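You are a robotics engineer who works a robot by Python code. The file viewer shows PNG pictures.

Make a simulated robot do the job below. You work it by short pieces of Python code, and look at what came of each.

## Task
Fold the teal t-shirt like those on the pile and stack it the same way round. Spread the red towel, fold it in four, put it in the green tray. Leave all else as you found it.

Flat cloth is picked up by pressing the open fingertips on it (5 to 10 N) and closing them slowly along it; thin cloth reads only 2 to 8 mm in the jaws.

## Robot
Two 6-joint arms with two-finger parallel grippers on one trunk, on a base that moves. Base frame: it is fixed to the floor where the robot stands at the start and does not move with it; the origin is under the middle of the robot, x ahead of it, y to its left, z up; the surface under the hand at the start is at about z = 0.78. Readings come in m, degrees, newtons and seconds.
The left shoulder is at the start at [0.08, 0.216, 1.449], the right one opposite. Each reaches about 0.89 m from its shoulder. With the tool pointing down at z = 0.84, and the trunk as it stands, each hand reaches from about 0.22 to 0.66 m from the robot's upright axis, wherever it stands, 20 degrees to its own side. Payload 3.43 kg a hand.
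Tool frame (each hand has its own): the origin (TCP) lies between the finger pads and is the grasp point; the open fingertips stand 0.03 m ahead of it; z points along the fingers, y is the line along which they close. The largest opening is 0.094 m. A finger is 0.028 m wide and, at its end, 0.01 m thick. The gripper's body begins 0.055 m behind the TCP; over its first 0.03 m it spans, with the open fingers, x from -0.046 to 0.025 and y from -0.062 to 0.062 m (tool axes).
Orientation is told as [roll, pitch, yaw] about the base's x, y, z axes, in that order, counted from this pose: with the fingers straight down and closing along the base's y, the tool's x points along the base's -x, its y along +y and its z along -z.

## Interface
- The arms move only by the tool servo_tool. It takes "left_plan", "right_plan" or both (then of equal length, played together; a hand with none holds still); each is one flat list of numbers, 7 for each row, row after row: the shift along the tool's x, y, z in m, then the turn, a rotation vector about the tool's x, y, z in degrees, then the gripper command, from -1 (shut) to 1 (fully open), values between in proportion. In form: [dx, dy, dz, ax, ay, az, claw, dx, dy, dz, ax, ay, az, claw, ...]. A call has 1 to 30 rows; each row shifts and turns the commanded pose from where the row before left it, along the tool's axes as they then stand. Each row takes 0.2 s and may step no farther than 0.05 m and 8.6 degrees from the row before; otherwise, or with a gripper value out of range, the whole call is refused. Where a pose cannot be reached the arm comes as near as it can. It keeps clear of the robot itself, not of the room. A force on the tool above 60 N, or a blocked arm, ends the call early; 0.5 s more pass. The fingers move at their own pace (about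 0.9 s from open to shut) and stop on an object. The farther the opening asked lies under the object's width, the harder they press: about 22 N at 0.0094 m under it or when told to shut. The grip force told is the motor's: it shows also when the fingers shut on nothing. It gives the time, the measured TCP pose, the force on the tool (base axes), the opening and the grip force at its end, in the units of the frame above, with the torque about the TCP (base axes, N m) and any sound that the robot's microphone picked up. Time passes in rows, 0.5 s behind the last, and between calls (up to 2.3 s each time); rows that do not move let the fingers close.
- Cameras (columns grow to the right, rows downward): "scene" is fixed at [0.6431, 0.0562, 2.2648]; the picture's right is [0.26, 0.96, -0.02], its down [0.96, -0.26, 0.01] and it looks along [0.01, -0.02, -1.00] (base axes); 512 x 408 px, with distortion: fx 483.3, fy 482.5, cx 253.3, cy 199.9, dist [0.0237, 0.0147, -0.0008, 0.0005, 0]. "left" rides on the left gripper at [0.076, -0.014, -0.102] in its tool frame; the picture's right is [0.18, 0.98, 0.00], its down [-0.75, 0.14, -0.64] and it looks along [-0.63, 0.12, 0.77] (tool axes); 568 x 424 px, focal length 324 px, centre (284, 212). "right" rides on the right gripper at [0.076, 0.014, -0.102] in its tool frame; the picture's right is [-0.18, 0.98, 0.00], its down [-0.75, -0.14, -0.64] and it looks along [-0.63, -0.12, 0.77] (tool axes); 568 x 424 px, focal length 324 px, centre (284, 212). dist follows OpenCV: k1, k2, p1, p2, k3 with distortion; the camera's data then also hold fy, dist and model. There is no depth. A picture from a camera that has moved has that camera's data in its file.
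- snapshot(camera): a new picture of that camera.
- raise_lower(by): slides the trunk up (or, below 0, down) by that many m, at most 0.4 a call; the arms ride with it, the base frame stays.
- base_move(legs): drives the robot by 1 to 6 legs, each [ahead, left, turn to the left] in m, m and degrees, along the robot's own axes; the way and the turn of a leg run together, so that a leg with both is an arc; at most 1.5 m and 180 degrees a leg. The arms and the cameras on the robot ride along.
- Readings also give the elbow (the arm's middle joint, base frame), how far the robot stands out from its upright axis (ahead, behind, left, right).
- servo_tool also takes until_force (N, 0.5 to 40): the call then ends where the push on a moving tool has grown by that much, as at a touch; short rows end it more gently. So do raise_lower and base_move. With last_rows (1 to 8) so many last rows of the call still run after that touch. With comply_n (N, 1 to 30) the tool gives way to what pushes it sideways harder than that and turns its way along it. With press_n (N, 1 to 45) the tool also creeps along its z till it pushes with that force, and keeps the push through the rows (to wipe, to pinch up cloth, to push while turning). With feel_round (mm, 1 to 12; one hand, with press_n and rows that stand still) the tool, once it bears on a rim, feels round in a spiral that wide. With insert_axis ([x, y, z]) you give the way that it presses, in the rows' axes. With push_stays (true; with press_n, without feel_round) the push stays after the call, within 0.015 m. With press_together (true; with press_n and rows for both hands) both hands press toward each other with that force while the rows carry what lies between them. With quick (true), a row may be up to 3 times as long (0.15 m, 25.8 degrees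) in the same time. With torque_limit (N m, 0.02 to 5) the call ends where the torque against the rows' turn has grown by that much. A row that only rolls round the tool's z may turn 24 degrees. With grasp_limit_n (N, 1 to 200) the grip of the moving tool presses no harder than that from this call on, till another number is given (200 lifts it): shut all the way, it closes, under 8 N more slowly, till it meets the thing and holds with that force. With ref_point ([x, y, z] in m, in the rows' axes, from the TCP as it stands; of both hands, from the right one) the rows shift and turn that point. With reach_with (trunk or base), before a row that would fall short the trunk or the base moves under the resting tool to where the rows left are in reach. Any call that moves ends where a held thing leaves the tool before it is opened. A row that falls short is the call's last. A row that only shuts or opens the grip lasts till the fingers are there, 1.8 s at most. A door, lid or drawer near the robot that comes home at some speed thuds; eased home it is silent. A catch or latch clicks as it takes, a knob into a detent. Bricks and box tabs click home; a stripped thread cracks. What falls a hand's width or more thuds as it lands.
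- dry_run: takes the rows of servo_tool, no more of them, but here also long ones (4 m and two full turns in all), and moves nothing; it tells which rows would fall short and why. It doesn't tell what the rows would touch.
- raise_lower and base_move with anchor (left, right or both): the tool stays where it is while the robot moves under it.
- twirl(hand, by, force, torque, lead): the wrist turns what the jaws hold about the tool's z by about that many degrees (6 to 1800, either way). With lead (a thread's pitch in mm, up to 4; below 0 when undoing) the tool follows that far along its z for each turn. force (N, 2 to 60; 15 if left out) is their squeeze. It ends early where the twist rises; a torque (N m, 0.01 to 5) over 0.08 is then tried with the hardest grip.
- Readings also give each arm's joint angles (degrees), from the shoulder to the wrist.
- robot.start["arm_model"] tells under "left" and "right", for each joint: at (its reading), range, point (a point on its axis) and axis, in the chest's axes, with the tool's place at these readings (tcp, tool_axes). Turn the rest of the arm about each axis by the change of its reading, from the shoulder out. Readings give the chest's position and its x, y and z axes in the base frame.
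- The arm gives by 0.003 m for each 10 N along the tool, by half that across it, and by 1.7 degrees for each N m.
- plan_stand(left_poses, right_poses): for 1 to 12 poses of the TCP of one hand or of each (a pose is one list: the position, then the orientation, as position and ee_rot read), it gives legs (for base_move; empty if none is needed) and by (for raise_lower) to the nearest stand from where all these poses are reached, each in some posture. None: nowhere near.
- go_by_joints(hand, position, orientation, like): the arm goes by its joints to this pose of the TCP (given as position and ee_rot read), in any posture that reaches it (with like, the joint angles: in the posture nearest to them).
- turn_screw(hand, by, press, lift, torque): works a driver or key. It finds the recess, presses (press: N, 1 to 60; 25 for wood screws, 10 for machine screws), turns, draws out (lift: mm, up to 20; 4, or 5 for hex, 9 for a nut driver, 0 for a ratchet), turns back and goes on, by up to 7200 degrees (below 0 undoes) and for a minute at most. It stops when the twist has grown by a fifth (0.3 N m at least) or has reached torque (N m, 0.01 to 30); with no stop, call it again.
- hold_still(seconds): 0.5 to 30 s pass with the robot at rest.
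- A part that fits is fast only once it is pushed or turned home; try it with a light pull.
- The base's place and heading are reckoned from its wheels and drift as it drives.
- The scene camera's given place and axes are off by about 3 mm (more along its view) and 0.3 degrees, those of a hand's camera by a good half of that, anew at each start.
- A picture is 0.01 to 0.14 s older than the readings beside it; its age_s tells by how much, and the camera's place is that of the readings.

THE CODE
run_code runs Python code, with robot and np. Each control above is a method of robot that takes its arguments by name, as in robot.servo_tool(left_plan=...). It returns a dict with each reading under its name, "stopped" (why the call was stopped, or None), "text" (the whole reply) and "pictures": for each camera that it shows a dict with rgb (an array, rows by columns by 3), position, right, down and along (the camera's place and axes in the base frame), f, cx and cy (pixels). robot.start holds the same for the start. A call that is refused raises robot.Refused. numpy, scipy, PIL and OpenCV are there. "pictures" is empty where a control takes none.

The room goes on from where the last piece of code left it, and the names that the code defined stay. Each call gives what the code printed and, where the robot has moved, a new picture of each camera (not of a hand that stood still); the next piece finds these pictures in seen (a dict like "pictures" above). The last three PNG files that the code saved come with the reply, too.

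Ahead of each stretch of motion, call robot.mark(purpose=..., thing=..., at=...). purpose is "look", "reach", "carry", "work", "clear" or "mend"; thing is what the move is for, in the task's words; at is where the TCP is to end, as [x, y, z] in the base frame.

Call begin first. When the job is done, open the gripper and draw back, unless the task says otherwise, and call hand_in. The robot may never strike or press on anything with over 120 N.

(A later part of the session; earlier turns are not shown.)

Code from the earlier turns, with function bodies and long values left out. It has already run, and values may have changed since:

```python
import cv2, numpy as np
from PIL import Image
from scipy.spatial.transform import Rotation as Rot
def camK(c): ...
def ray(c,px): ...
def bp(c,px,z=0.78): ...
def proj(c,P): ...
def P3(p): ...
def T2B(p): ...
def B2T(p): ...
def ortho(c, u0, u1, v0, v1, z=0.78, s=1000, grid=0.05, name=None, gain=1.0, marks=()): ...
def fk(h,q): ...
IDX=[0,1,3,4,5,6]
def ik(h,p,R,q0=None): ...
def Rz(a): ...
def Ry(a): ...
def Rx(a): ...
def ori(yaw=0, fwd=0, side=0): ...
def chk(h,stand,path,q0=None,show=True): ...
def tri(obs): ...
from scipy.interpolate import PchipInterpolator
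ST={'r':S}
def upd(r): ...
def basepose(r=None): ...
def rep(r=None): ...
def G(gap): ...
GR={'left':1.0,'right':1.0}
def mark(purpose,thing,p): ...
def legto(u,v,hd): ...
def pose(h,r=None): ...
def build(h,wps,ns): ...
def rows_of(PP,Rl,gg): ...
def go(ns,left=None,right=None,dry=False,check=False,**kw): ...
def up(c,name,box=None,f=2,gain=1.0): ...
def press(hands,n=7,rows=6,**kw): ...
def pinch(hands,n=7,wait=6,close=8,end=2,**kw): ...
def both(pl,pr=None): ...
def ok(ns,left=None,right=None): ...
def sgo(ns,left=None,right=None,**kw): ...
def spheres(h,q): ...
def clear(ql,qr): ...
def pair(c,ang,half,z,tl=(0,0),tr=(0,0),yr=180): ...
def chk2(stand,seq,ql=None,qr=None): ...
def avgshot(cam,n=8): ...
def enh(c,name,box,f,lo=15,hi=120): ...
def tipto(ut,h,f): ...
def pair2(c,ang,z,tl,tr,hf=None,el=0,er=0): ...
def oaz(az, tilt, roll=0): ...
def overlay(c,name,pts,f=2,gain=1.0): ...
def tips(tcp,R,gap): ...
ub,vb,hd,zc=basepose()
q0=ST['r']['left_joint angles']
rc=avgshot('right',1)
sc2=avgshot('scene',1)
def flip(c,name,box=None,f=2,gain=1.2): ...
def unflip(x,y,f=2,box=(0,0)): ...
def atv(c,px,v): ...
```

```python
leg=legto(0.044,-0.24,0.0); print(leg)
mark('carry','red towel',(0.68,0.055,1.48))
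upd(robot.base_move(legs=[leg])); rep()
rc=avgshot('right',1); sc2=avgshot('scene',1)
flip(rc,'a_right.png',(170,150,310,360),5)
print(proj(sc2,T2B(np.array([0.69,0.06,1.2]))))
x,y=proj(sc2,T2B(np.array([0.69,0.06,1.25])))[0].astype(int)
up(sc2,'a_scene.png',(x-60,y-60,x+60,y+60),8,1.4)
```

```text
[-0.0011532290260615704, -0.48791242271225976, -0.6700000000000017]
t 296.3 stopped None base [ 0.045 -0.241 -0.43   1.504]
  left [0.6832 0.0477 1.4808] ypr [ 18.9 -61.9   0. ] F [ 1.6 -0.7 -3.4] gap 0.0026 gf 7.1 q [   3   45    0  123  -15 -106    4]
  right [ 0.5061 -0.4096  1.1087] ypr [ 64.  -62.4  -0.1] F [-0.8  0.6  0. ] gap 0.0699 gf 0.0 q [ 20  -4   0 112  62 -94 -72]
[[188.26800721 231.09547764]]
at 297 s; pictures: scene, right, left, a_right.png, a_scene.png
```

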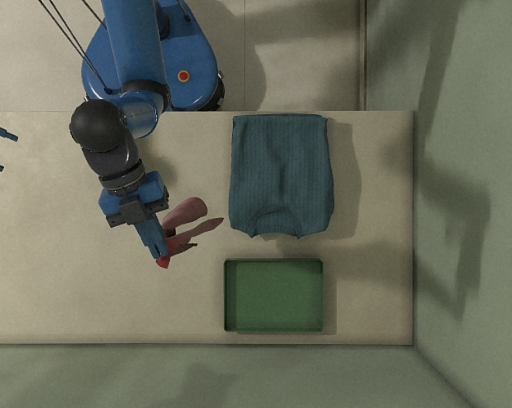

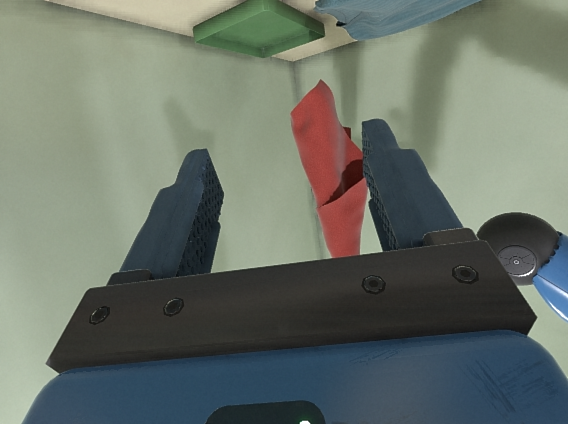

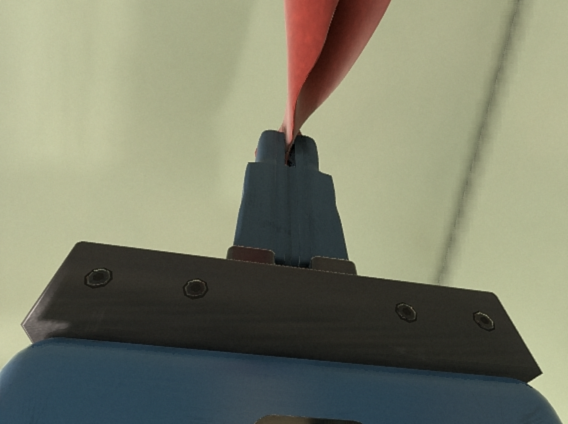

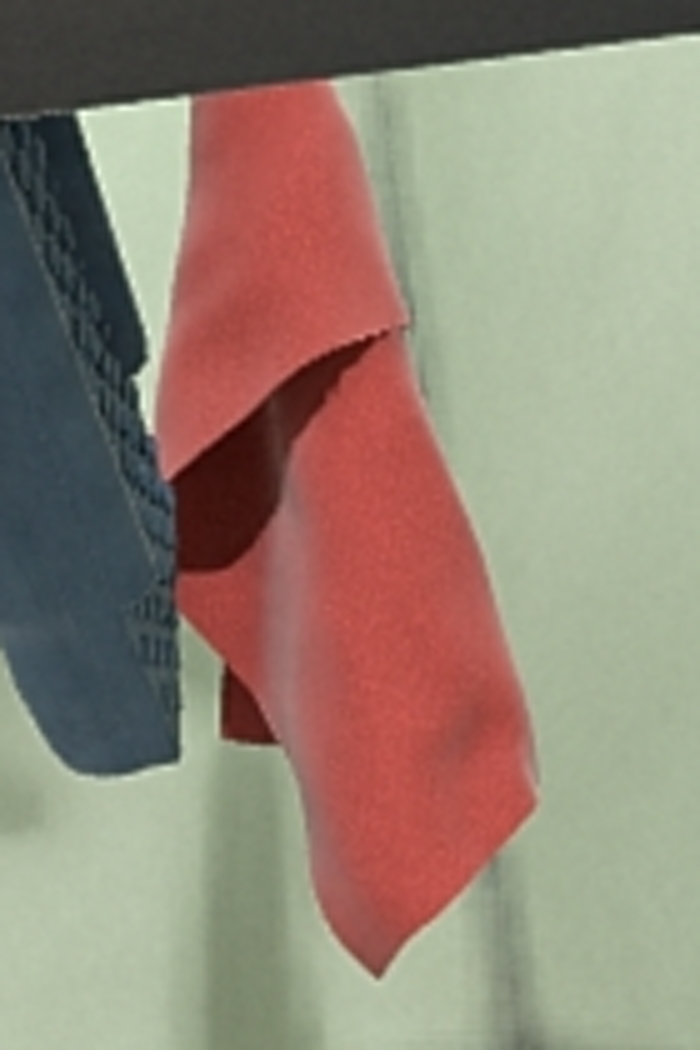

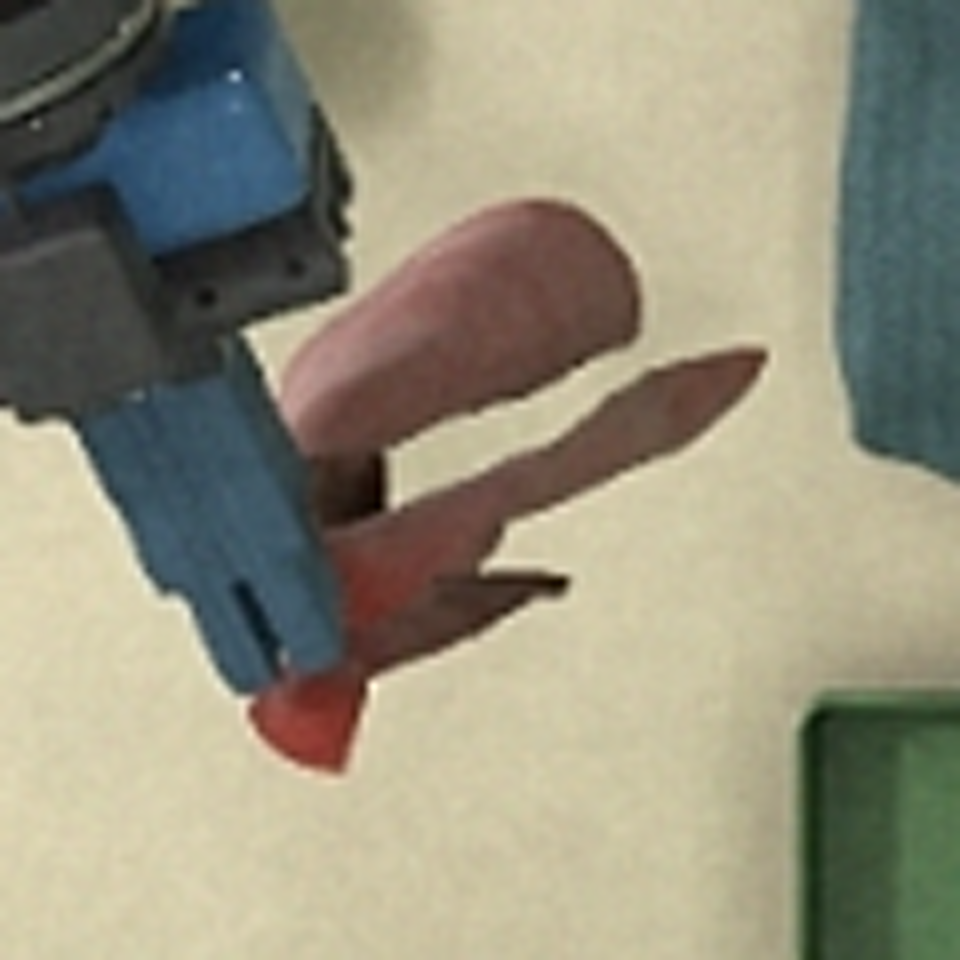

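```python
x0,y0=x-60,y-60
def up2(xx,yy,f,box): return ((xx+.5)/f-.5+box[0],(yy+.5)/f-.5+box[1])
S={'tipL':(767,355),'tipS':(568,582),'lobe':(560,200),'lobeR':(640,300),'notch':(503,525)}
Rr={'D':(222,738),'C':(379,978),'kink':(538,797),'B':(408,325)}
for a,pa in S.items():
    for b,pb in Rr.items():
        X,e=tri([(sc2,up2(*pa,8,(x0,y0))),(rc,unflip(*pb,5,(170,150)))])
        print(a,b,B2T(X).round(3),e)
# repeated stills to see the sway
for i in range(3):
    r_=robot.snapshot(camera='scene'); print(r_['time'])
sc3=avgshot('scene',1)
up(sc3,'a_scene.png',(x-60,y-60,x+60,y+60),8,1.4)
```

```text
tipL D [0.659 0.119 1.077] [np.float64(1.2), np.float64(1.6)]
tipL C [0.683 0.103 0.977] [np.float64(6.4), np.float64(9.2)]
tipL kink [0.712 0.088 1.03 ] [np.float64(21.3), np.float64(28.1)]
tipL B [0.7   0.107 1.227] [np.float64(23.6), np.float64(24.4)]
tipS D [0.688 0.073 1.084] [np.float64(18.8), np.float64(25.0)]
tipS C [0.714 0.056 0.988] [np.float64(11.5), np.float64(16.8)]
tipS kink [0.743 0.047 1.035] [np.float64(2.9), np.float64(3.9)]
tipS B [0.726 0.072 1.226] [np.float64(5.2), np.float64(5.5)]
lobe D [0.623 0.052 1.078] [np.float64(3.7), np.float64(5.5)]
lobe C [0.641 0.031 0.991] [np.float64(10.5), np.float64(17.1)]
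lobe kink [0.667 0.019 1.037] [np.float64(23.6), np.float64(35.6)]
lobe B [0.663 0.047 1.212] [np.float64(25.7), np.float64(30.2)]
lobeR D [0.644 0.08  1.078] [np.float64(0.6), np.float64(0.8)]
lobeR C [0.665 0.061 0.985] [np.float64(6.6), np.float64(10.1)]
lobeR kink [0.693 0.048 1.033] [np.float64(20.5), np.float64(29.0)]
lobeR B [0.684 0.073 1.219] [np.float64(22.7), np.float64(25.1)]
notch D [0.675 0.052 1.083] [np.float64(16.7), np.float64(23.2)]
notch C [0.699 0.033 0.992] [np.float64(9.7), np.float64(14.8)]
notch kink [0.728 0.025 1.037] [np.float64(4.1), np.float64(5.8)]
notch B [0.714 0.052 1.22 ] [np.float64(6.4), np.float64(7.0)]
Traceback (most recent call last):
  File "code88", line 11, in <module>
    r_=robot.snapshot(camera='scene'); print(r_['time'])
                                             ~~^^^^^^^^
KeyError: 'time'
at 299 s; pictures: none, as the robot has not moved
```

```python
sc3=avgshot('scene',1); rc3=avgshot('right',1)
up(sc3,'a_scene.png',(x-60,y-60,x+60,y+60),8,1.4)
flip(rc3,'a_right.png',(170,150,310,360),5)
```

```text
at 302 s; pictures: a_scene.png, a_right.png
```

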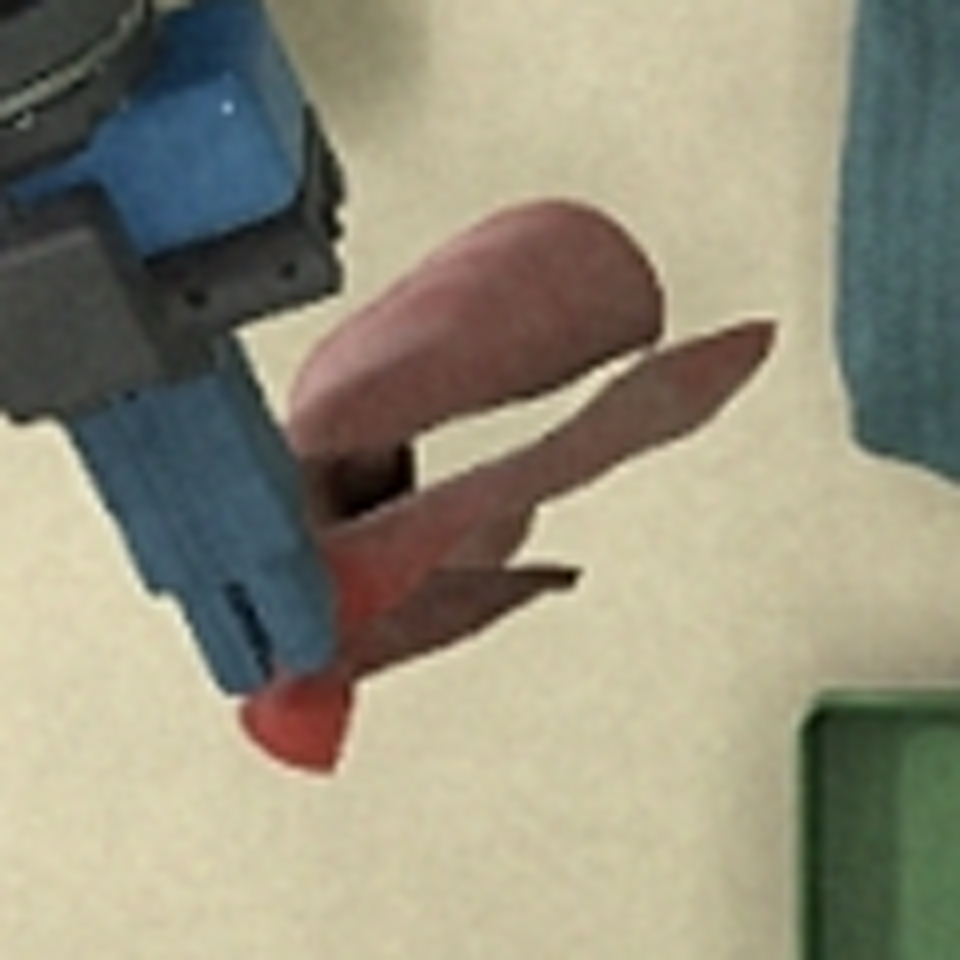

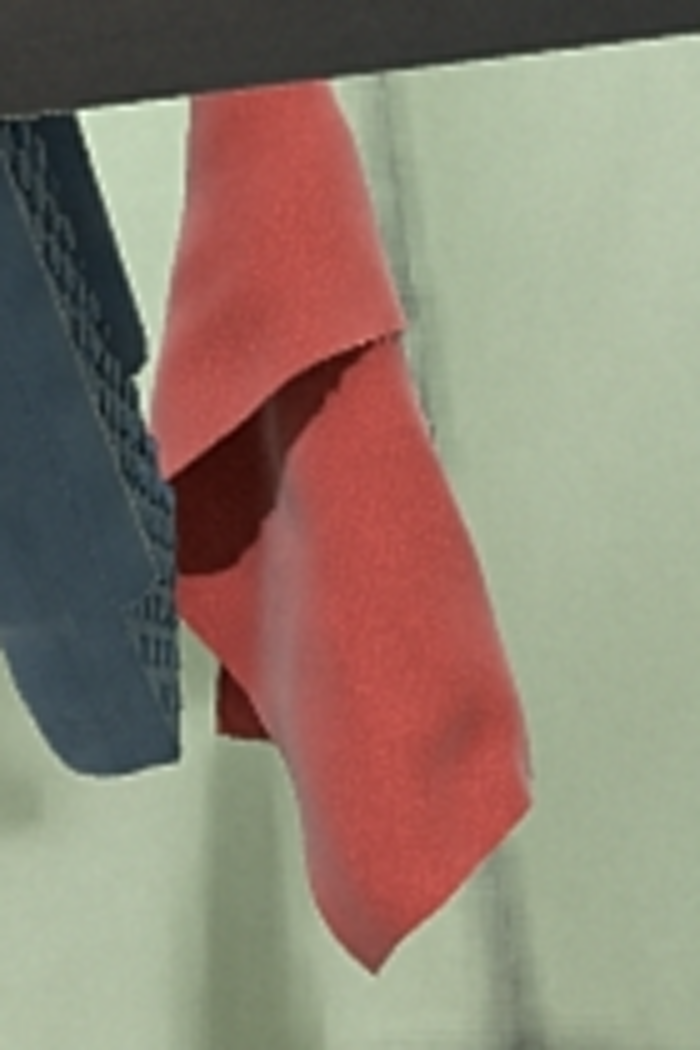

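```python
ub,vb,hd,zc=basepose(); qL=ST['r']['left_joint angles']; qR=ST['r']['right_joint angles']
pL,RL=pose('left'); pin_t=np.array([0.012,0,0.026]); pin=pL+RL@pin_t; print(pin)
Drel=np.array([0.657,0.119,1.078])-pin; print(Drel)
res=[]
for dl in (45,60,75):
  for pu in (0.62,0.68):
    for pv in (-0.15,-0.10,-0.05,0.0):
      for pz in (1.36,1.45):
        P=np.array([pu,pv,pz]); R=Rz(dl)@RL; tcp=P-R@pin_t
        (q,e,a),=chk('left',(ub,vb,hd,zc),[(tcp,R)],[-20,45,0,110,-70,-100,30],False)
        D=P+Rz(dl)@Drel; az=120+dl-180
        Rr=oaz(az,80); tr=D+[0,0,0.022]-0.005*Rr[:,2]
        (q2,e2,a2),=chk('right',(ub,vb,hd,zc),[(tr,Rr)],[40,0,0,80,-80,-50,80],False)
        (q3,e3,a3),=chk('right',(ub,vb,hd,zc),[(tr-0.07*Rr[:,2],Rr)],q2,False)
        if max(e,e2,e3)<0.001 and max(a,a2,a3)<0.5:
            print(dl,P,np.round(q[IDX]).astype(int),np.round(q2[IDX]).astype(int),np.round(q3[IDX]).astype(int),'clr %.3f'%clear(q,q2))
```

```text
[0.69959262 0.05324274 1.45796817]
[-0.04259262  0.06575726 -0.37996817]
45 [ 0.62 -0.1   1.36] [ -31   39  104  -76 -115   41] [-63  29  36 -86 -75 113] [-71  24  47 -82 -83 108] clr 0.034
45 [0.62 0.   1.45] [ -20   47  113  -74 -114   22] [-68  51  12 -84 -79 115] [-75  42  33 -81 -87 105] clr 0.004
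45 [ 0.68 -0.15  1.36] [ -32   49   84  -72 -113   53] [-54  26  42 -89 -66 110] [-62  19  55 -84 -74 104] clr 0.079
45 [ 0.68 -0.1   1.45] [ -28   55   90  -75 -114   38] [-57  27  56 -82 -71  93] [-65  23  65 -80 -79  90] clr 0.091
45 [ 0.68 -0.05  1.45] [ -23   53   96  -72 -112   34] [-60  39  36 -84 -73 103] [-67  33  49 -81 -80  97] clr 0.057
at 302 s; pictures: none, as the robot has not moved
```

```python
for dl in (35,45):
  for pu in (0.66,0.70):
    for pv in (-0.14,-0.08):
      for pz in (1.34,1.42):
        P=np.array([pu,pv,pz]); R=Rz(dl)@RL; tcp=P-R@pin_t
        (q,e,a),=chk('left',(ub,vb,hd,zc),[(tcp,R)],[-20,45,0,110,-70,-100,30],False)
        D=P+Rz(dl)@Drel; az=120+dl-180+10
        Rr=oaz(az,80); tr=D+[0,0,0.022]-0.005*Rr[:,2]
        (q2,e2,a2),=chk('right',(ub,vb,hd,zc),[(tr,Rr)],[-50,20,0,60,-80,-70,100],False)
        (q3,e3,a3),=chk('right',(ub,vb,hd,zc),[(tr-0.07*Rr[:,2],Rr)],q2,False)
        print(dl,P,np.round(q[IDX]).astype(int),np.round(q2[IDX]).astype(int),np.round(q3[IDX]).astype(int),'clr %.3f'%clear(q,q2),'' if max(e,e2,e3)<0.001 and max(a,a2,a3)<0.5 else 'ERR')
```

```text
35 [ 0.66 -0.14  1.34] [ -33   39   98  -68 -109   45] [-57  36  18 -92 -69 124] [-65  25  41 -85 -77 112] clr -0.003 
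35 [ 0.66 -0.14  1.42] [ -33   49   99  -72 -112   36] [-57  22  59 -82 -70  96] [-65  18  67 -81 -79  93] clr 0.070 
35 [ 0.66 -0.08  1.34] [ -27   36  106  -65 -107   40] [-59  42  12 -90 -63 124] [-68  42  12 -86 -74 125] clr -0.033 ERR
35 [ 0.66 -0.08  1.42] [ -27   46  106  -68 -110   30] [-61  35  37 -85 -73 106] [-68  30  49 -82 -81 100] clr 0.030 
35 [ 0.7  -0.14  1.34] [ -31   44   90  -66 -105   49] [-52  40  12 -95 -62 126] [-61  31  31 -88 -72 117] clr -0.007 ERR
35 [ 0.7  -0.14  1.42] [ -31   52   90  -68 -109   40] [-53  27  51 -84 -66  99] [-61  22  62 -81 -75  94] clr 0.072 
35 [ 0.7  -0.08  1.34] [ -25   40   97  -63 -103   43] [-55  43  12 -92 -55 123] [-63  43  12 -88 -67 123] clr -0.024 ERR
35 [ 0.7  -0.08  1.42] [ -25   49   97  -65 -107   35] [-57  48  12 -90 -69 118] [-64  35  41 -83 -76 103] clr -0.004 
45 [ 0.66 -0.14  1.34] [ -33   44   90  -73 -114   52] [-55  19  48 -92 -58 111] [-63  12  62 -86 -66 104] clr 0.088 
45 [ 0.66 -0.14  1.42] [ -33   52   90  -77 -115   43] [-55  13  72 -81 -59  89] [-63   8  82 -79 -68  86] clr 0.103 ERR
45 [ 0.66 -0.08  1.34] [ -27   40   97  -71 -111   47] [-59  39  12 -99 -62 128] [-67  43   2 -96 -75 134] clr 0.006 ERR
45 [ 0.66 -0.08  1.42] [ -27   49   98  -75 -114   37] [-59  23  58 -83 -62  95] [-66  17  69 -81 -71  91] clr 0.081 
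45 [ 0.7  -0.14  1.34] [ -31   48   80  -70 -111   57] [-50  26  37 -97 -54 116] [-58  16  56 -88 -61 105] clr 0.086 
45 [ 0.7  -0.14  1.42] [ -31   56   80  -73 -113   48] [-50  18  65 -82 -55  91] [-58  11  77 -80 -63  87] clr 0.119 
45 [ 0.7  -0.08  1.34] [ -25   44   88  -68 -108   51] [ -54   40   12 -101  -55  127] [-62  44   2 -99 -69 134] clr 0.015 ERR
45 [ 0.7  -0.08  1.42] [ -25   53   88  -71 -111   42] [-55  28  49 -86 -58  98] [-62  21  64 -82 -66  92] clr 0.085
at 302 s; pictures: none, as the robot has not moved
```

```python
from scipy.spatial.transform import Slerp
def ease(h,wps,N,ts=None,pt=None):
    """per-row waypoints along a smooth path through wps, eased at both ends; pt: tool point that follows the path"""
    p0,Rs=pose(h); pt=np.zeros(3) if pt is None else np.array(pt)
    P=[p0+Rs@pt]+[np.array(w[0],float) for w in wps]; RR=[Rs]+[w[1] for w in wps]
    g=[(GR[h]+1)/2*0.094]
    for w in wps: g.append(w[2] if len(w)>2 and w[2] is not None else g[-1])
    ts=np.linspace(0,1,len(P)) if ts is None else np.array([0]+list(ts))
    x=np.arange(1,N+1)/N; s=x-0.6*np.sin(2*np.pi*x)/(2*np.pi); s[-1]=1
    from scipy.interpolate import CubicSpline
    PP=(PchipInterpolator(ts,np.array(P))(s) if len(P)>2 else np.array(P[0])+np.outer(s,P[1]-P[0]))
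    Rl=Slerp(ts,Rot.from_matrix(np.array(RR)))(s).as_matrix(); gg=np.interp(s,ts,g)
    return [(p-R@pt,R,gi) for p,R,gi in zip(PP,Rl,gg)]
def show2(L,Rr_,step=3):
    st=basepose(); ql=ST['r']['left_joint angles']; qr=ST['r']['right_joint angles']
    for i in list(range(0,len(L),step))+[len(L)-1]:
        (ql,el,al),=chk('left',st,[L[i][:2]],ql,False); (qr,er,ar),=chk('right',st,[Rr_[i][:2]],qr,False)
        print(i,np.round(L[i][0],3),np.round(ql[IDX]).astype(int),'ERR' if el>.001 or al>.5 else '',np.round(Rr_[i][0],3),np.round(qr[IDX]).astype(int),'ERR' if er>.001 or ar>.5 else '','clr %.3f'%clear(ql,qr))
P=np.array([0.70,-0.12,1.42]); R45=Rz(45)@RL; Dn=P+Rz(45)@Drel; print(Dn)
N=22
Lw=ease('left',[(P,R45)],N,pt=pin_t)
Rw=ease('right',[((0.51,-0.26,1.085),oaz(27,52),0.065),((0.53,-0.10,1.07),oaz(-5,78),0.06)],N)
show2(Lw,Rw)
print(ok([1]*N,Lw,Rw))
```

```text
[ 0.62338506 -0.10362012  1.04003183]
0 [0.683 0.044 1.48 ] [   2   45  123  -17 -106    4]  [ 0.506 -0.404  1.108] [ 19  -5 113  61 -92 -70]  clr 0.321
3 [0.684 0.03  1.477] [  -2   45  122  -23 -106    6]  [ 0.506 -0.382  1.104] [ 14  -9 117  56 -84 -65]  clr 0.302
6 [0.685 0.005 1.472] [  -8   45  119  -34 -105   10]  [ 0.507 -0.342  1.097] [  2 -13 121  44 -69 -50]  clr 0.227
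9 [ 0.686 -0.032  1.465] [ -15   46  113  -47 -105   17]  [ 0.509 -0.282  1.088] [-20 -14 122  13 -57 -15]  clr 0.133
12 [ 0.688 -0.071  1.456] [ -22   48  104  -59 -106   27]  [ 0.513 -0.215  1.08 ] [-41 -10 114 -26 -50  28]  clr 0.075
15 [ 0.69  -0.103  1.45 ] [ -26   51   94  -67 -109   36]  [ 0.521 -0.158  1.074] [-54  -1  99 -57 -55  61]  clr 0.074
18 [ 0.692 -0.124  1.445] [ -28   53   87  -71 -111   42]  [ 0.526 -0.121  1.071] [-59   7  86 -71 -62  78]  clr 0.115
21 [ 0.692 -0.136  1.443] [ -29   55   83  -72 -112   46]  [ 0.53 -0.1   1.07] [-61  12  76 -78 -66  86]  clr 0.136
21 [ 0.692 -0.136  1.443] [ -29   55   83  -72 -112   46]  [ 0.53 -0.1   1.07] [-61  12  76 -78 -66  86]  clr 0.136
right hand would fall short: row 18, 19, 20, 21, 22 (row 18: the arm would meet the robot's body; short by 0.008 m and 2.0 degrees; no clear posture reaches the last pose from here; it does with the base 0.0 m ahead and 0.1 to the left; it does with the tool turned by [11.0, 18.0, 21.0] degrees about the base axes; with reach_with the robot looks for a place from which the rows are in reach)
False
at 304 s; pictures: scene
```

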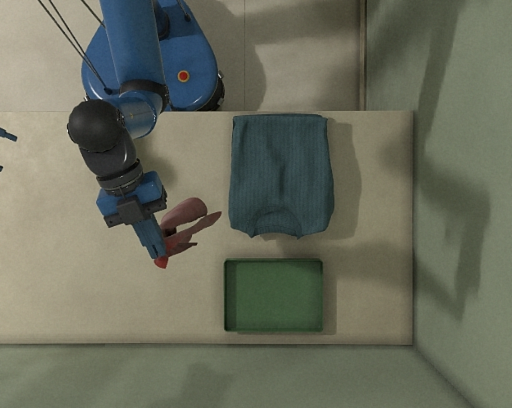

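```python
P=np.array([0.71,-0.20,1.41]); R45=Rz(42)@RL; Dn=P+Rz(42)@Drel; print(Dn)
N=24
Lw=ease('left',[(P,R45)],N,pt=pin_t)
Rw=ease('right',[((0.52,-0.30,1.08),oaz(27,55),0.065),((0.545,-0.178,1.06),oaz(-7,78),0.06)],N)
show2(Lw,Rw)
print(ok([1]*N,Lw,Rw))
```

```text
[ 0.63434732 -0.17963285  1.03003183]
0 [0.683 0.043 1.48 ] [   2   45  123  -17 -106    4]  [ 0.506 -0.406  1.108] [ 20  -5 113  61 -92 -71]  clr 0.321
3 [0.684 0.025 1.477] [  -2   45  122  -23 -106    6]  [ 0.508 -0.392  1.103] [ 16  -8 115  58 -86 -67]  clr 0.311
6 [ 0.686 -0.005  1.471] [  -8   45  119  -33 -105   10]  [ 0.51  -0.367  1.096] [  9 -12 119  50 -74 -58]  clr 0.252
9 [ 0.689 -0.05   1.463] [ -17   45  114  -45 -104   17]  [ 0.516 -0.33   1.087] [ -6 -15 121  31 -58 -36]  clr 0.177
12 [ 0.693 -0.102  1.454] [ -24   48  104  -57 -105   27]  [ 0.523 -0.285  1.077] [-25 -15 119  -3 -46   2]  clr 0.112
15 [ 0.696 -0.15   1.445] [ -30   52   92  -65 -107   38]  [ 0.531 -0.241  1.069] [-40 -10 109 -43 -44  45]  clr 0.090
18 [ 0.699 -0.185  1.438] [ -33   55   81  -69 -110   47]  [ 0.538 -0.207  1.064] [-49  -4  98 -64 -52  69]  clr 0.113
21 [ 0.701 -0.206  1.435] [ -34   58   74  -71 -111   53]  [ 0.543 -0.187  1.061] [-53   1  89 -74 -58  80]  clr 0.146
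23 [ 0.702 -0.215  1.433] [ -35   60   70  -71 -112   55]  [ 0.545 -0.178  1.06 ] [-54   4  85 -77 -61  84]  clr 0.160
True
at 304 s; pictures: scene
```

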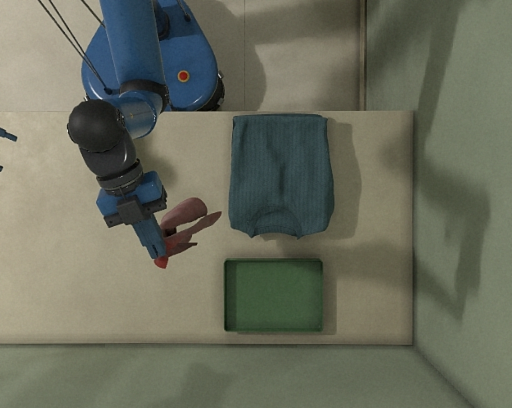

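```python
mark('reach','red towel',(0.63,-0.18,1.05))
sgo([1]*N,left=Lw,right=Rw)
rc=avgshot('right',1); sc2=avgshot('scene',1)
flip(rc,'a_right.png',None,2)
x,y=proj(sc2,T2B(np.array([0.68,-0.19,1.15])))[0].astype(int); x=max(x,70); print(x,y)
up(sc2,'a_scene.png',(x-70,y-60,x+60,y+60),8,1.4)
```

```text
t 309.4 stopped None base [ 0.044 -0.242 -0.23   1.504]
  left [ 0.7023 -0.211   1.4329] ypr [ 61.1 -61.8  -0.3] F [ 3.1  0.2 -3. ] gap 0.0026 gf 7.5 q [ -35   60    0   70  -71 -112   55]
  right [ 0.5444 -0.1751  1.0606] ypr [ -5.2 -78.   -1.6] F [-1.1 -0.4  3.5] gap 0.061 gf 0.1 q [-54   3   0  86 -77 -61  84]
  | left joints allow a turn about the tool's z of: [220.0, -110.0]
  | right joints allow a turn about the tool's z of: [80.0, -250.0]
83 225
at 310 s; pictures: scene, right, left, a_right.png, a_scene.png
```

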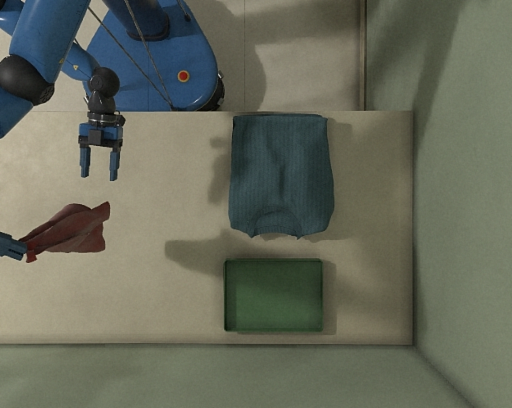

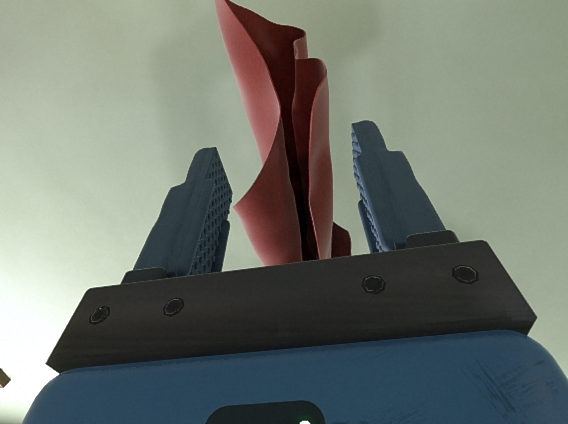

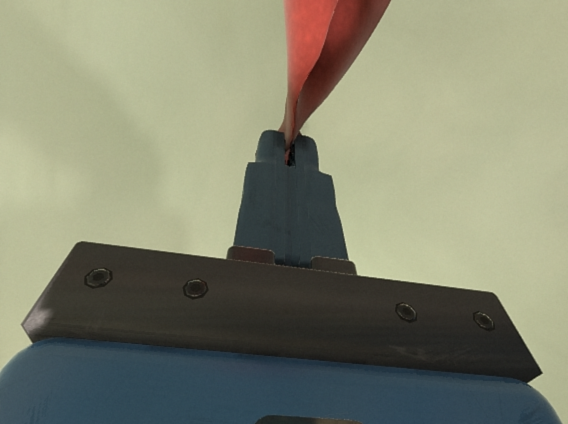

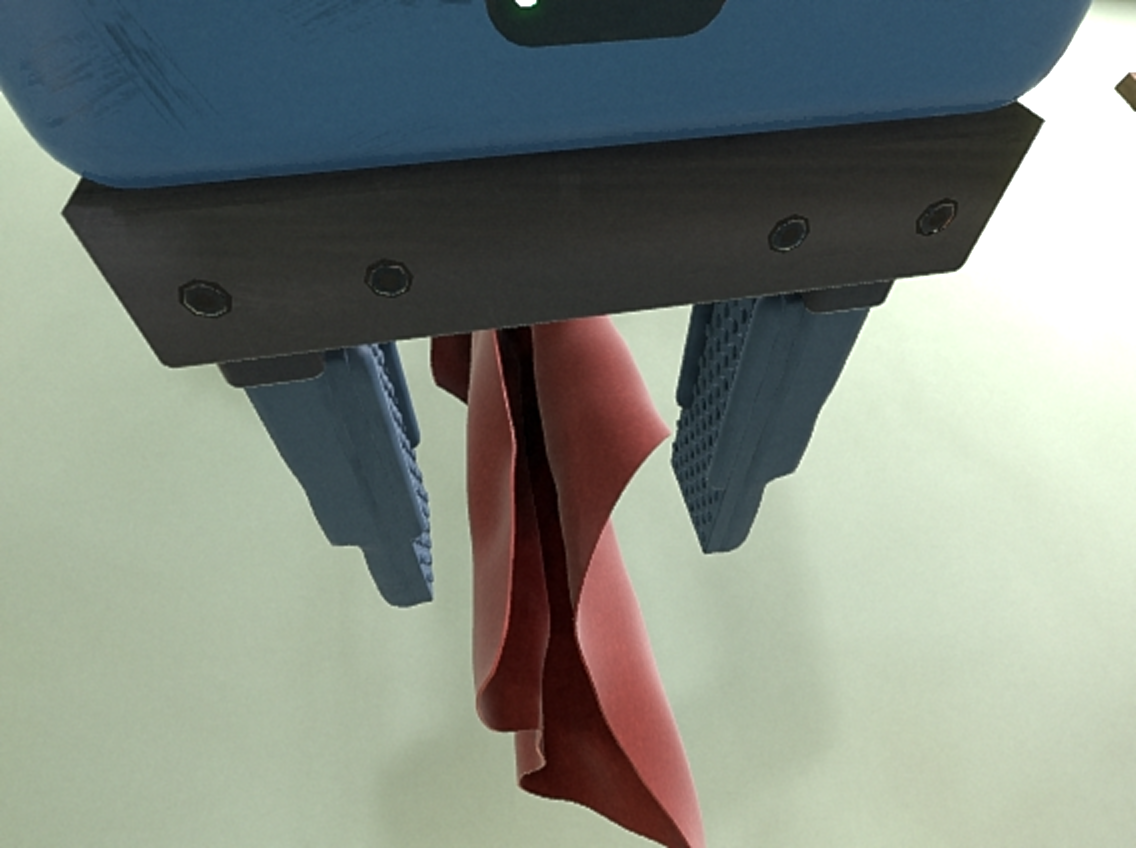

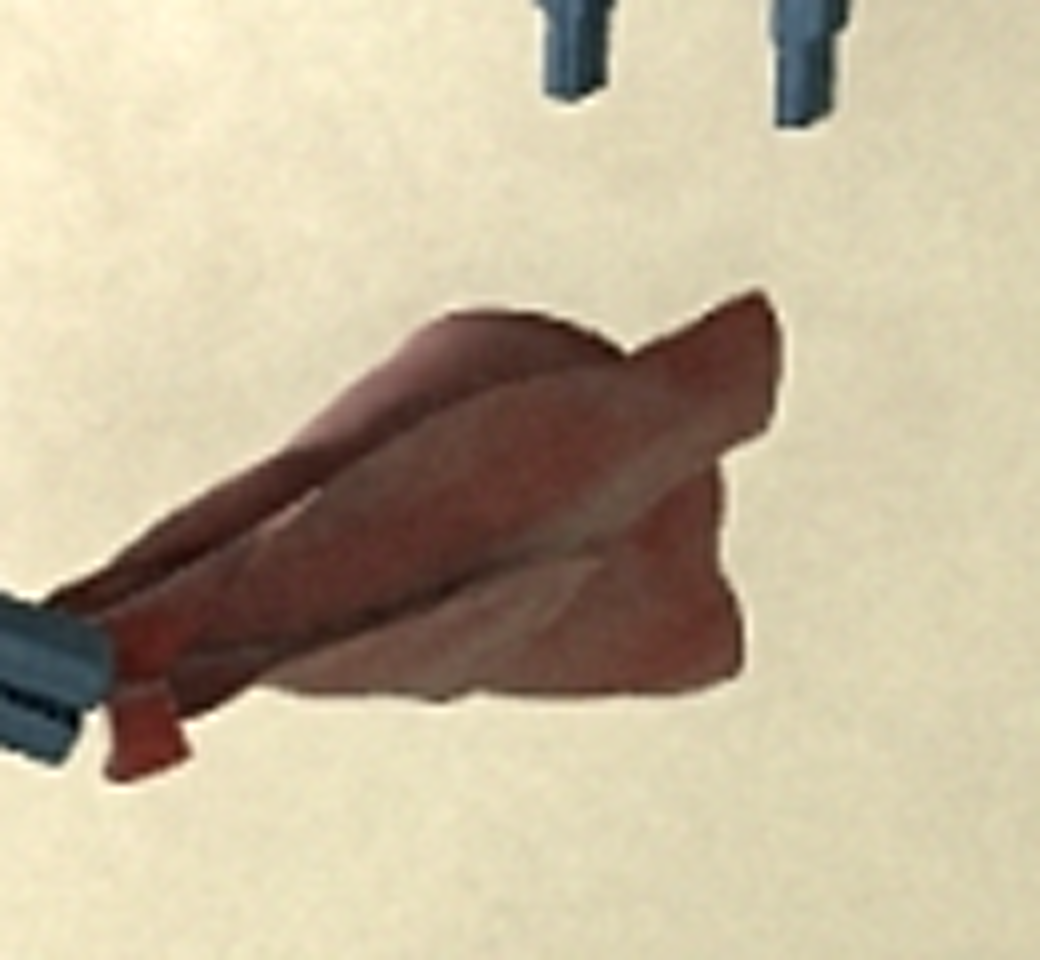

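```python
rc=avgshot('right',1); sc2=avgshot('scene',1)
im=rc['rgb'][::-1,::-1][150:424,200:360].astype(np.float32)
im=255*(cv2.resize(im,None,fx=4,fy=4,interpolation=cv2.INTER_CUBIC).clip(0,255)/255)**0.6
Image.fromarray(im.astype(np.uint8)).save('a_right.png')
up(sc2,'a_scene.png',(x-70,y-60,x+60,y+60),8,1.6)
```

```text
at 310 s; pictures: a_right.png, a_scene.png
```

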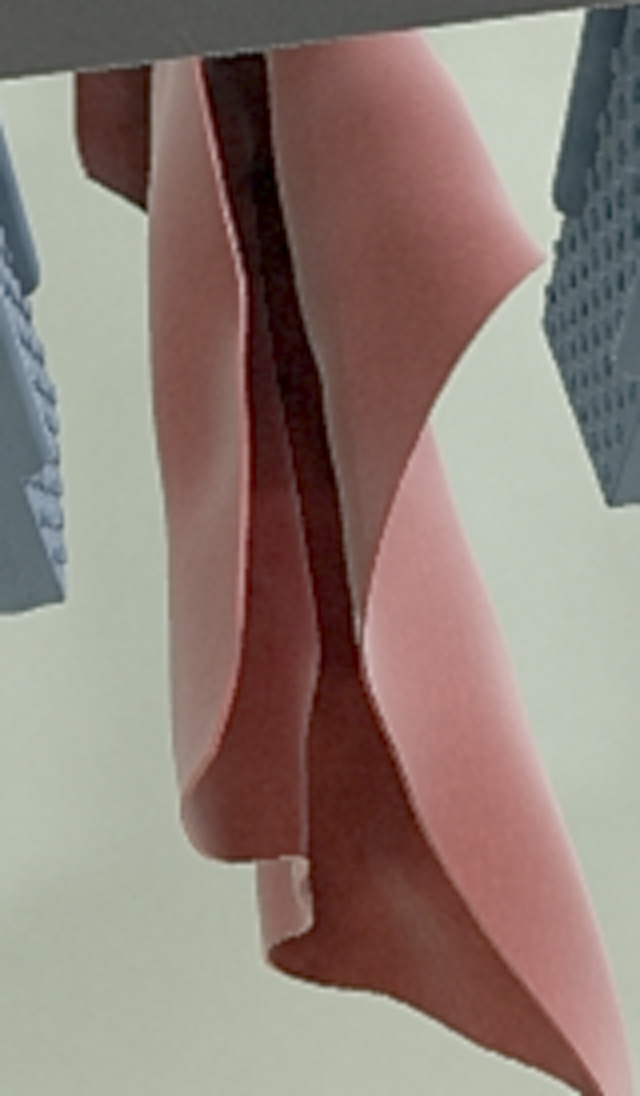

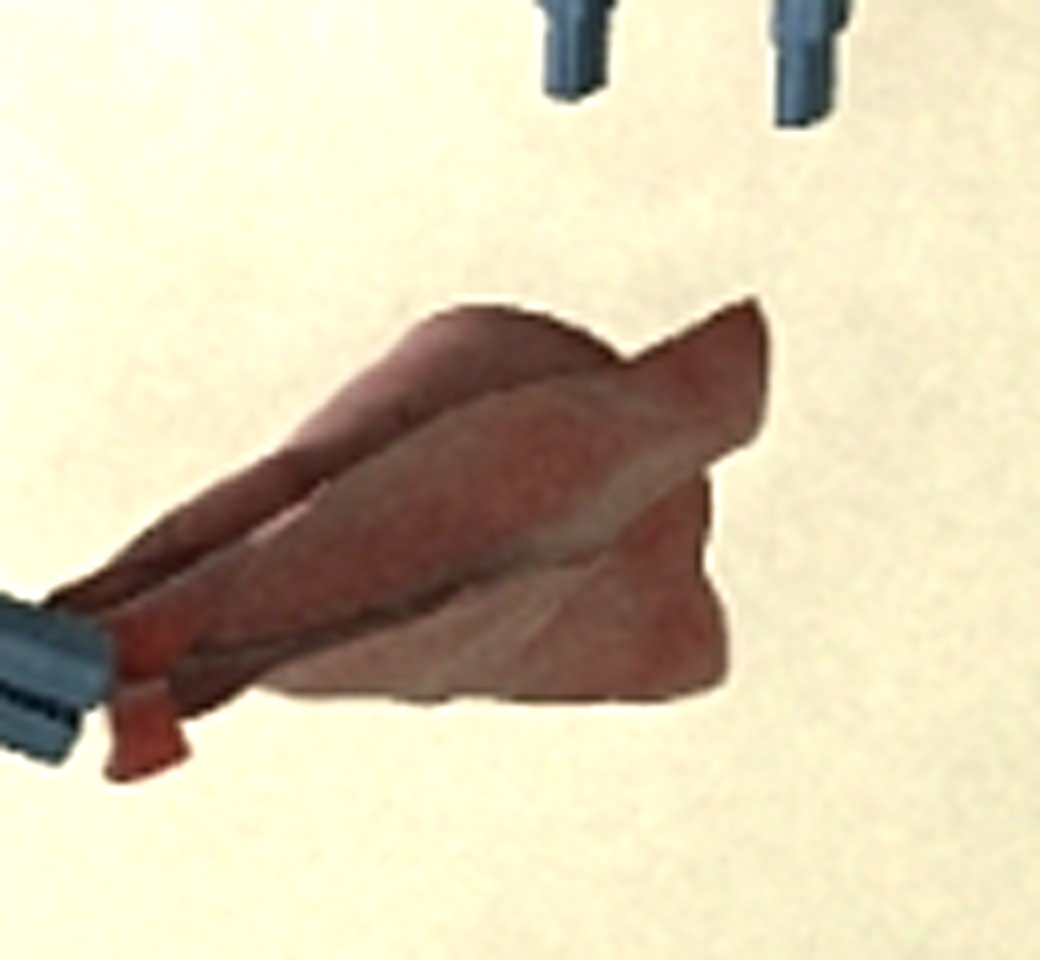

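```python
x0,y0=x-70,y-60
edge=np.array([(200,60),(245,285),(245,500),(238,670),(215,760),(183,810),(210,855),(300,858),(312,925),(268,960),(400,1000)],float)
E=np.vstack([np.linspace(a,b,20) for a,b in zip(edge[:-1],edge[1:])])
for nm,sp in {'D':(752,298),'e1':(690,330),'e2':(630,362),'e3':(540,380),'b1':(768,370),'b2':(755,435),'b3':(705,470),'b4':(728,670)}.items():
    o=[]
    for e in E:
        X,er=tri([(sc2,up2(*sp,8,(x0,y0))),(rc,unflip(*e,4,(200,150)))]); o.append((er[0],B2T(X).round(3).tolist(),e.round().tolist()))
    o.sort(key=lambda t:t[0]); print(nm,o[0],o[3])
# offset between scene camera and odometry at the right fingertips
pR,RR=pose('right'); g=ST['r']['right_finger_gap']
for s in (-1,1): print(((proj(sc2,T2B(pR+RR@[0,s*(g/2+0.005),0.03]))[0]-[x0,y0]+.5)*8).round())
print('lobe',atv(rc,unflip(543,260,4,(200,150)),-0.215))
```

```text
D (np.float64(0.0), [0.628, -0.171, 1.044], [238.0, 661.0]) (np.float64(0.1), [0.628, -0.171, 1.043], [238.0, 670.0])
e1 (np.float64(0.0), [0.637, -0.178, 1.081], [245.0, 443.0]) (np.float64(0.3), [0.637, -0.178, 1.078], [245.0, 466.0])
e2 (np.float64(0.1), [0.646, -0.184, 1.118], [243.0, 273.0]) (np.float64(0.2), [0.645, -0.183, 1.12], [240.0, 261.0])
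e3 (np.float64(1.6), [0.65, -0.186, 1.173], [200.0, 60.0]) (np.float64(2.2), [0.651, -0.188, 1.165], [207.0, 96.0])
b1 (np.float64(0.0), [0.651, -0.169, 1.036], [219.0, 746.0]) (np.float64(0.0), [0.652, -0.178, 1.008], [300.0, 934.0])
b2 (np.float64(0.0), [0.672, -0.171, 1.04], [221.0, 736.0]) (np.float64(0.0), [0.674, -0.184, 1.0], [331.0, 979.0])
b3 (np.float64(0.1), [0.681, -0.179, 1.066], [241.0, 598.0]) (np.float64(0.3), [0.681, -0.179, 1.067], [241.0, 589.0])
b4 (np.float64(0.0), [0.746, -0.178, 1.048], [219.0, 746.0]) (np.float64(0.1), [0.748, -0.186, 1.024], [267.0, 857.0])
[604. 113.]
[829. 140.]
lobe [ 0.58131306 -0.215       1.08303894]
at 310 s; pictures: none, as the robot has not moved
```

```python
def shifted(c,du,dv):
    d=dict(c); d['position']=(np.array(c['position'])+T2B(np.array([du,dv,0]))).tolist(); return d
sc2s=shifted(sc2,0.004,0.009)
for s in (-1,1): print(((proj(sc2s,T2B(pR+RR@[0,s*(g/2+0.005),0.03]))[0]-[x0,y0]+.5)*8).round())
for nm,sp in {'D':(752,298),'e1':(690,330),'e2':(630,362),'e3':(540,380),'b1':(768,370),'b2':(755,435),'b3':(705,470)}.items():
    o=[]
    for e in E[:130]:
        X,er=tri([(sc2s,up2(*sp,8,(x0,y0))),(rc,unflip(*e,4,(200,150)))]); o.append((er[0],B2T(X).round(3).tolist(),e.round().tolist()))
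    o.sort(key=lambda t:t[0]); print(nm,o[0],o[3])
def atu(c,px,u):
    p,d=ray(c,[px]); p=B2T(p); d=B2T(d[0]); return p+d*(u-p[0])/d[0]
for e in [(543,260),(430,420),(365,640),(330,400),(270,100),(318,660)]:
    print(e,[atu(rc,unflip(*e,4,(200,150)),u).round(3) for u in (0.63,0.66,0.69)])
```

```text
[575. 101.]
[800. 127.]
D (np.float64(0.0), [0.632, -0.166, 1.032], [213.0, 763.0]) (np.float64(0.1), [0.632, -0.166, 1.031], [212.0, 765.0])
e1 (np.float64(0.0), [0.641, -0.176, 1.062], [242.0, 563.0]) (np.float64(0.3), [0.641, -0.175, 1.065], [243.0, 545.0])
e2 (np.float64(0.1), [0.65, -0.182, 1.097], [245.0, 387.0]) (np.float64(0.4), [0.65, -0.182, 1.101], [245.0, 364.0])
e3 (np.float64(0.1), [0.653, -0.183, 1.167], [205.0, 84.0]) (np.float64(0.3), [0.653, -0.184, 1.162], [209.0, 107.0])
b1 (np.float64(0.0), [0.655, -0.162, 1.028], [183.0, 810.0]) (np.float64(0.1), [0.655, -0.162, 1.028], [185.0, 807.0])
b2 (np.float64(0.0), [0.676, -0.165, 1.032], [191.0, 797.0]) (np.float64(0.1), [0.676, -0.165, 1.032], [190.0, 799.0])
b3 (np.float64(0.0), [0.686, -0.176, 1.049], [231.0, 698.0]) (np.float64(0.2), [0.686, -0.176, 1.05], [233.0, 689.0])
(543, 260) [array([ 0.63 , -0.237,  1.107]), array([ 0.66 , -0.25 ,  1.122]), array([ 0.69 , -0.263,  1.137])]
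(430, 420) [array([ 0.63 , -0.209,  1.079]), array([ 0.66 , -0.218,  1.09 ]), array([ 0.69 , -0.227,  1.101])]
(365, 640) [array([ 0.63 , -0.191,  1.045]), array([ 0.66 , -0.197,  1.051]), array([ 0.69 , -0.204,  1.056])]
(330, 400) [array([ 0.63 , -0.193,  1.085]), array([ 0.66 , -0.199,  1.096]), array([ 0.69 , -0.206,  1.108])]
(270, 100) [array([ 0.63 , -0.192,  1.146]), array([ 0.66 , -0.198,  1.167]), array([ 0.69 , -0.205,  1.188])]
(318, 660) [array([ 0.63 , -0.183,  1.043]), array([ 0.66 , -0.189,  1.049]), array([ 0.69 , -0.194,  1.054])]
at 310 s; pictures: none, as the robot has not moved
```

```python
RD=oaz(0,77); tD=np.array([0.663,-0.1675,1.044])-0.03*RD[:,2]; print(tD)
mark('reach','red towel',tD)
Rw=ease('right',[(tD-0.04*RD[:,2],RD,0.036),(tD,RD,0.034)],7)
sgo([1]*7,right=Rw)
rc=avgshot('right',1); flip(rc,'a_right.png',None,2)
```

```text
[ 0.6337689  -0.1675      1.05074853]
t 312.1 stopped None base [ 0.044 -0.242 -0.23   1.504]
  left [ 0.7023 -0.2111  1.433 ] ypr [ 61.1 -61.8  -0.3] F [ 3.   0.3 -2.9] gap 0.0026 gf 7.5 q [ -35   60    0   70  -71 -112   55]
  right [ 0.6338 -0.1682  1.0503] ypr [ -0.3 -77.2   0.1] F [-3.4  0.2  3.2] gap 0.0357 gf 0.1 q [-43  12   0  74 -76 -43  83]
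  | right joints allow a turn about the tool's z of: [90.0, -250.0]
at 312 s; pictures: scene, right, a_right.png
```

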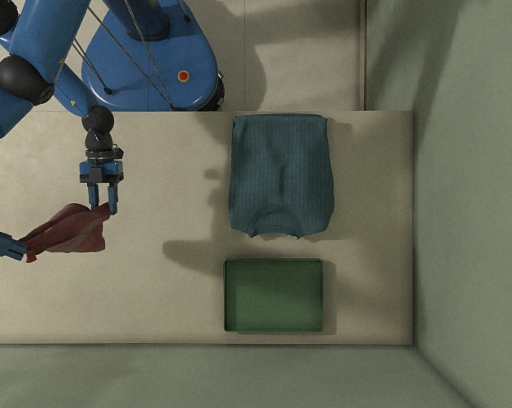

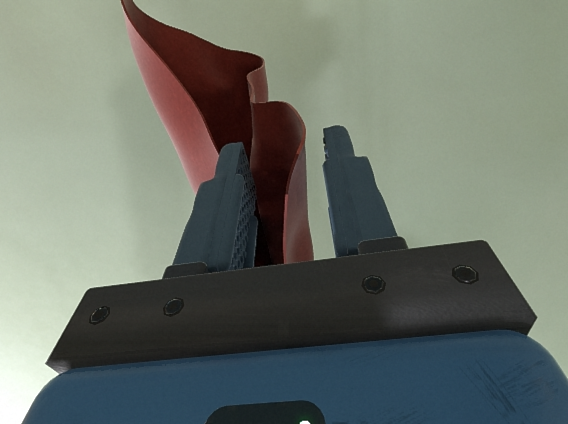

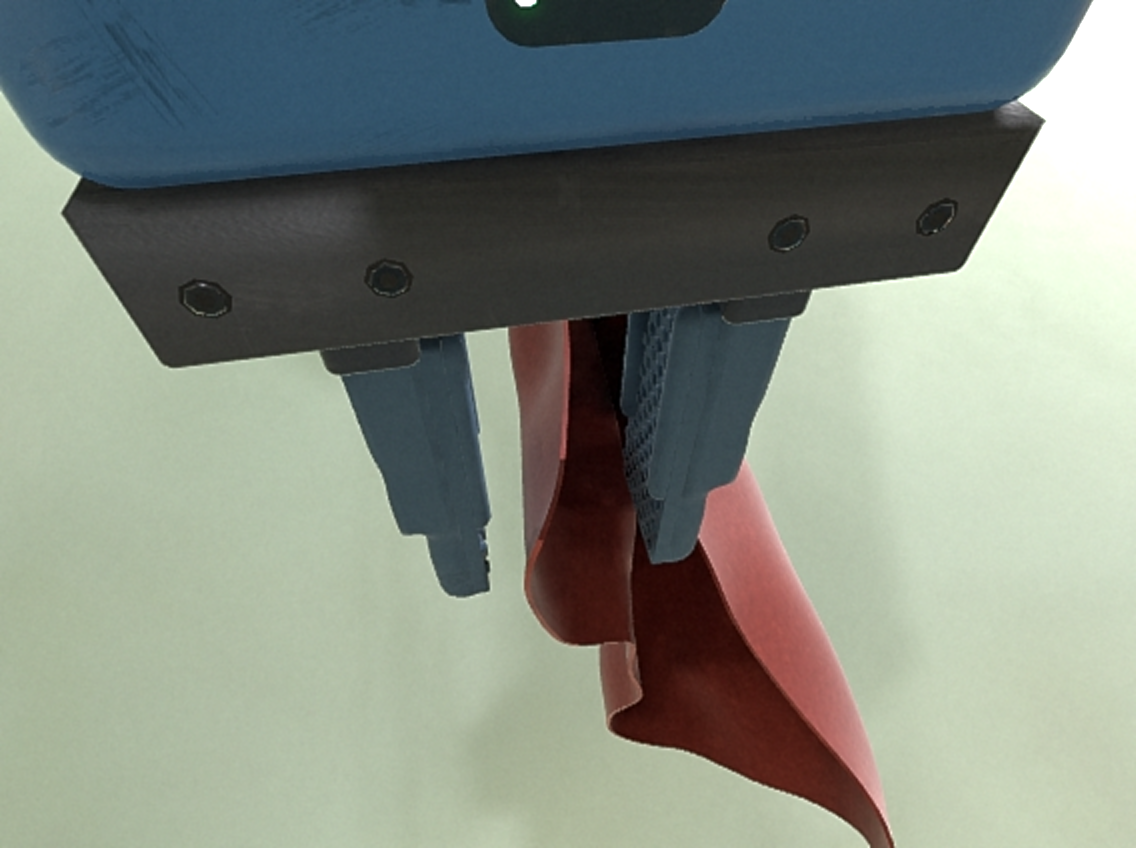

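```python
g=list(np.linspace(GR['right'],-1,4)[1:])+[-1]
r=upd(robot.servo_tool(right_plan=[float(v) for gi in g for v in (0,0,0,0,0,0,gi)])); GR['right']=-1.0; rep()
rc=avgshot('right',1); flip(rc,'a_right.png',None,2)
sc2=avgshot('scene',2); up(sc2,'a_scene.png',(x-70,y-60,x+60,y+60),8,1.3)
```

```text
t 318.1 stopped None base [ 0.044 -0.242 -0.23   1.504]
  left [ 0.7022 -0.211   1.433 ] ypr [ 61.1 -61.8  -0.3] F [ 3.   0.4 -3. ] gap 0.0026 gf 7.8 q [ -35   60    0   70  -71 -112   55]
  right [ 0.6337 -0.1683  1.0502] ypr [ -0.3 -77.2   0.1] F [-3.1  0.5  3.4] gap 0.0065 gf 11.0 q [-43  12   0  74 -76 -43  83]
  | right joints allow a turn about the tool's z of: [90.0, -250.0]
at 318 s; pictures: scene, right, a_right.png, a_scene.png
```

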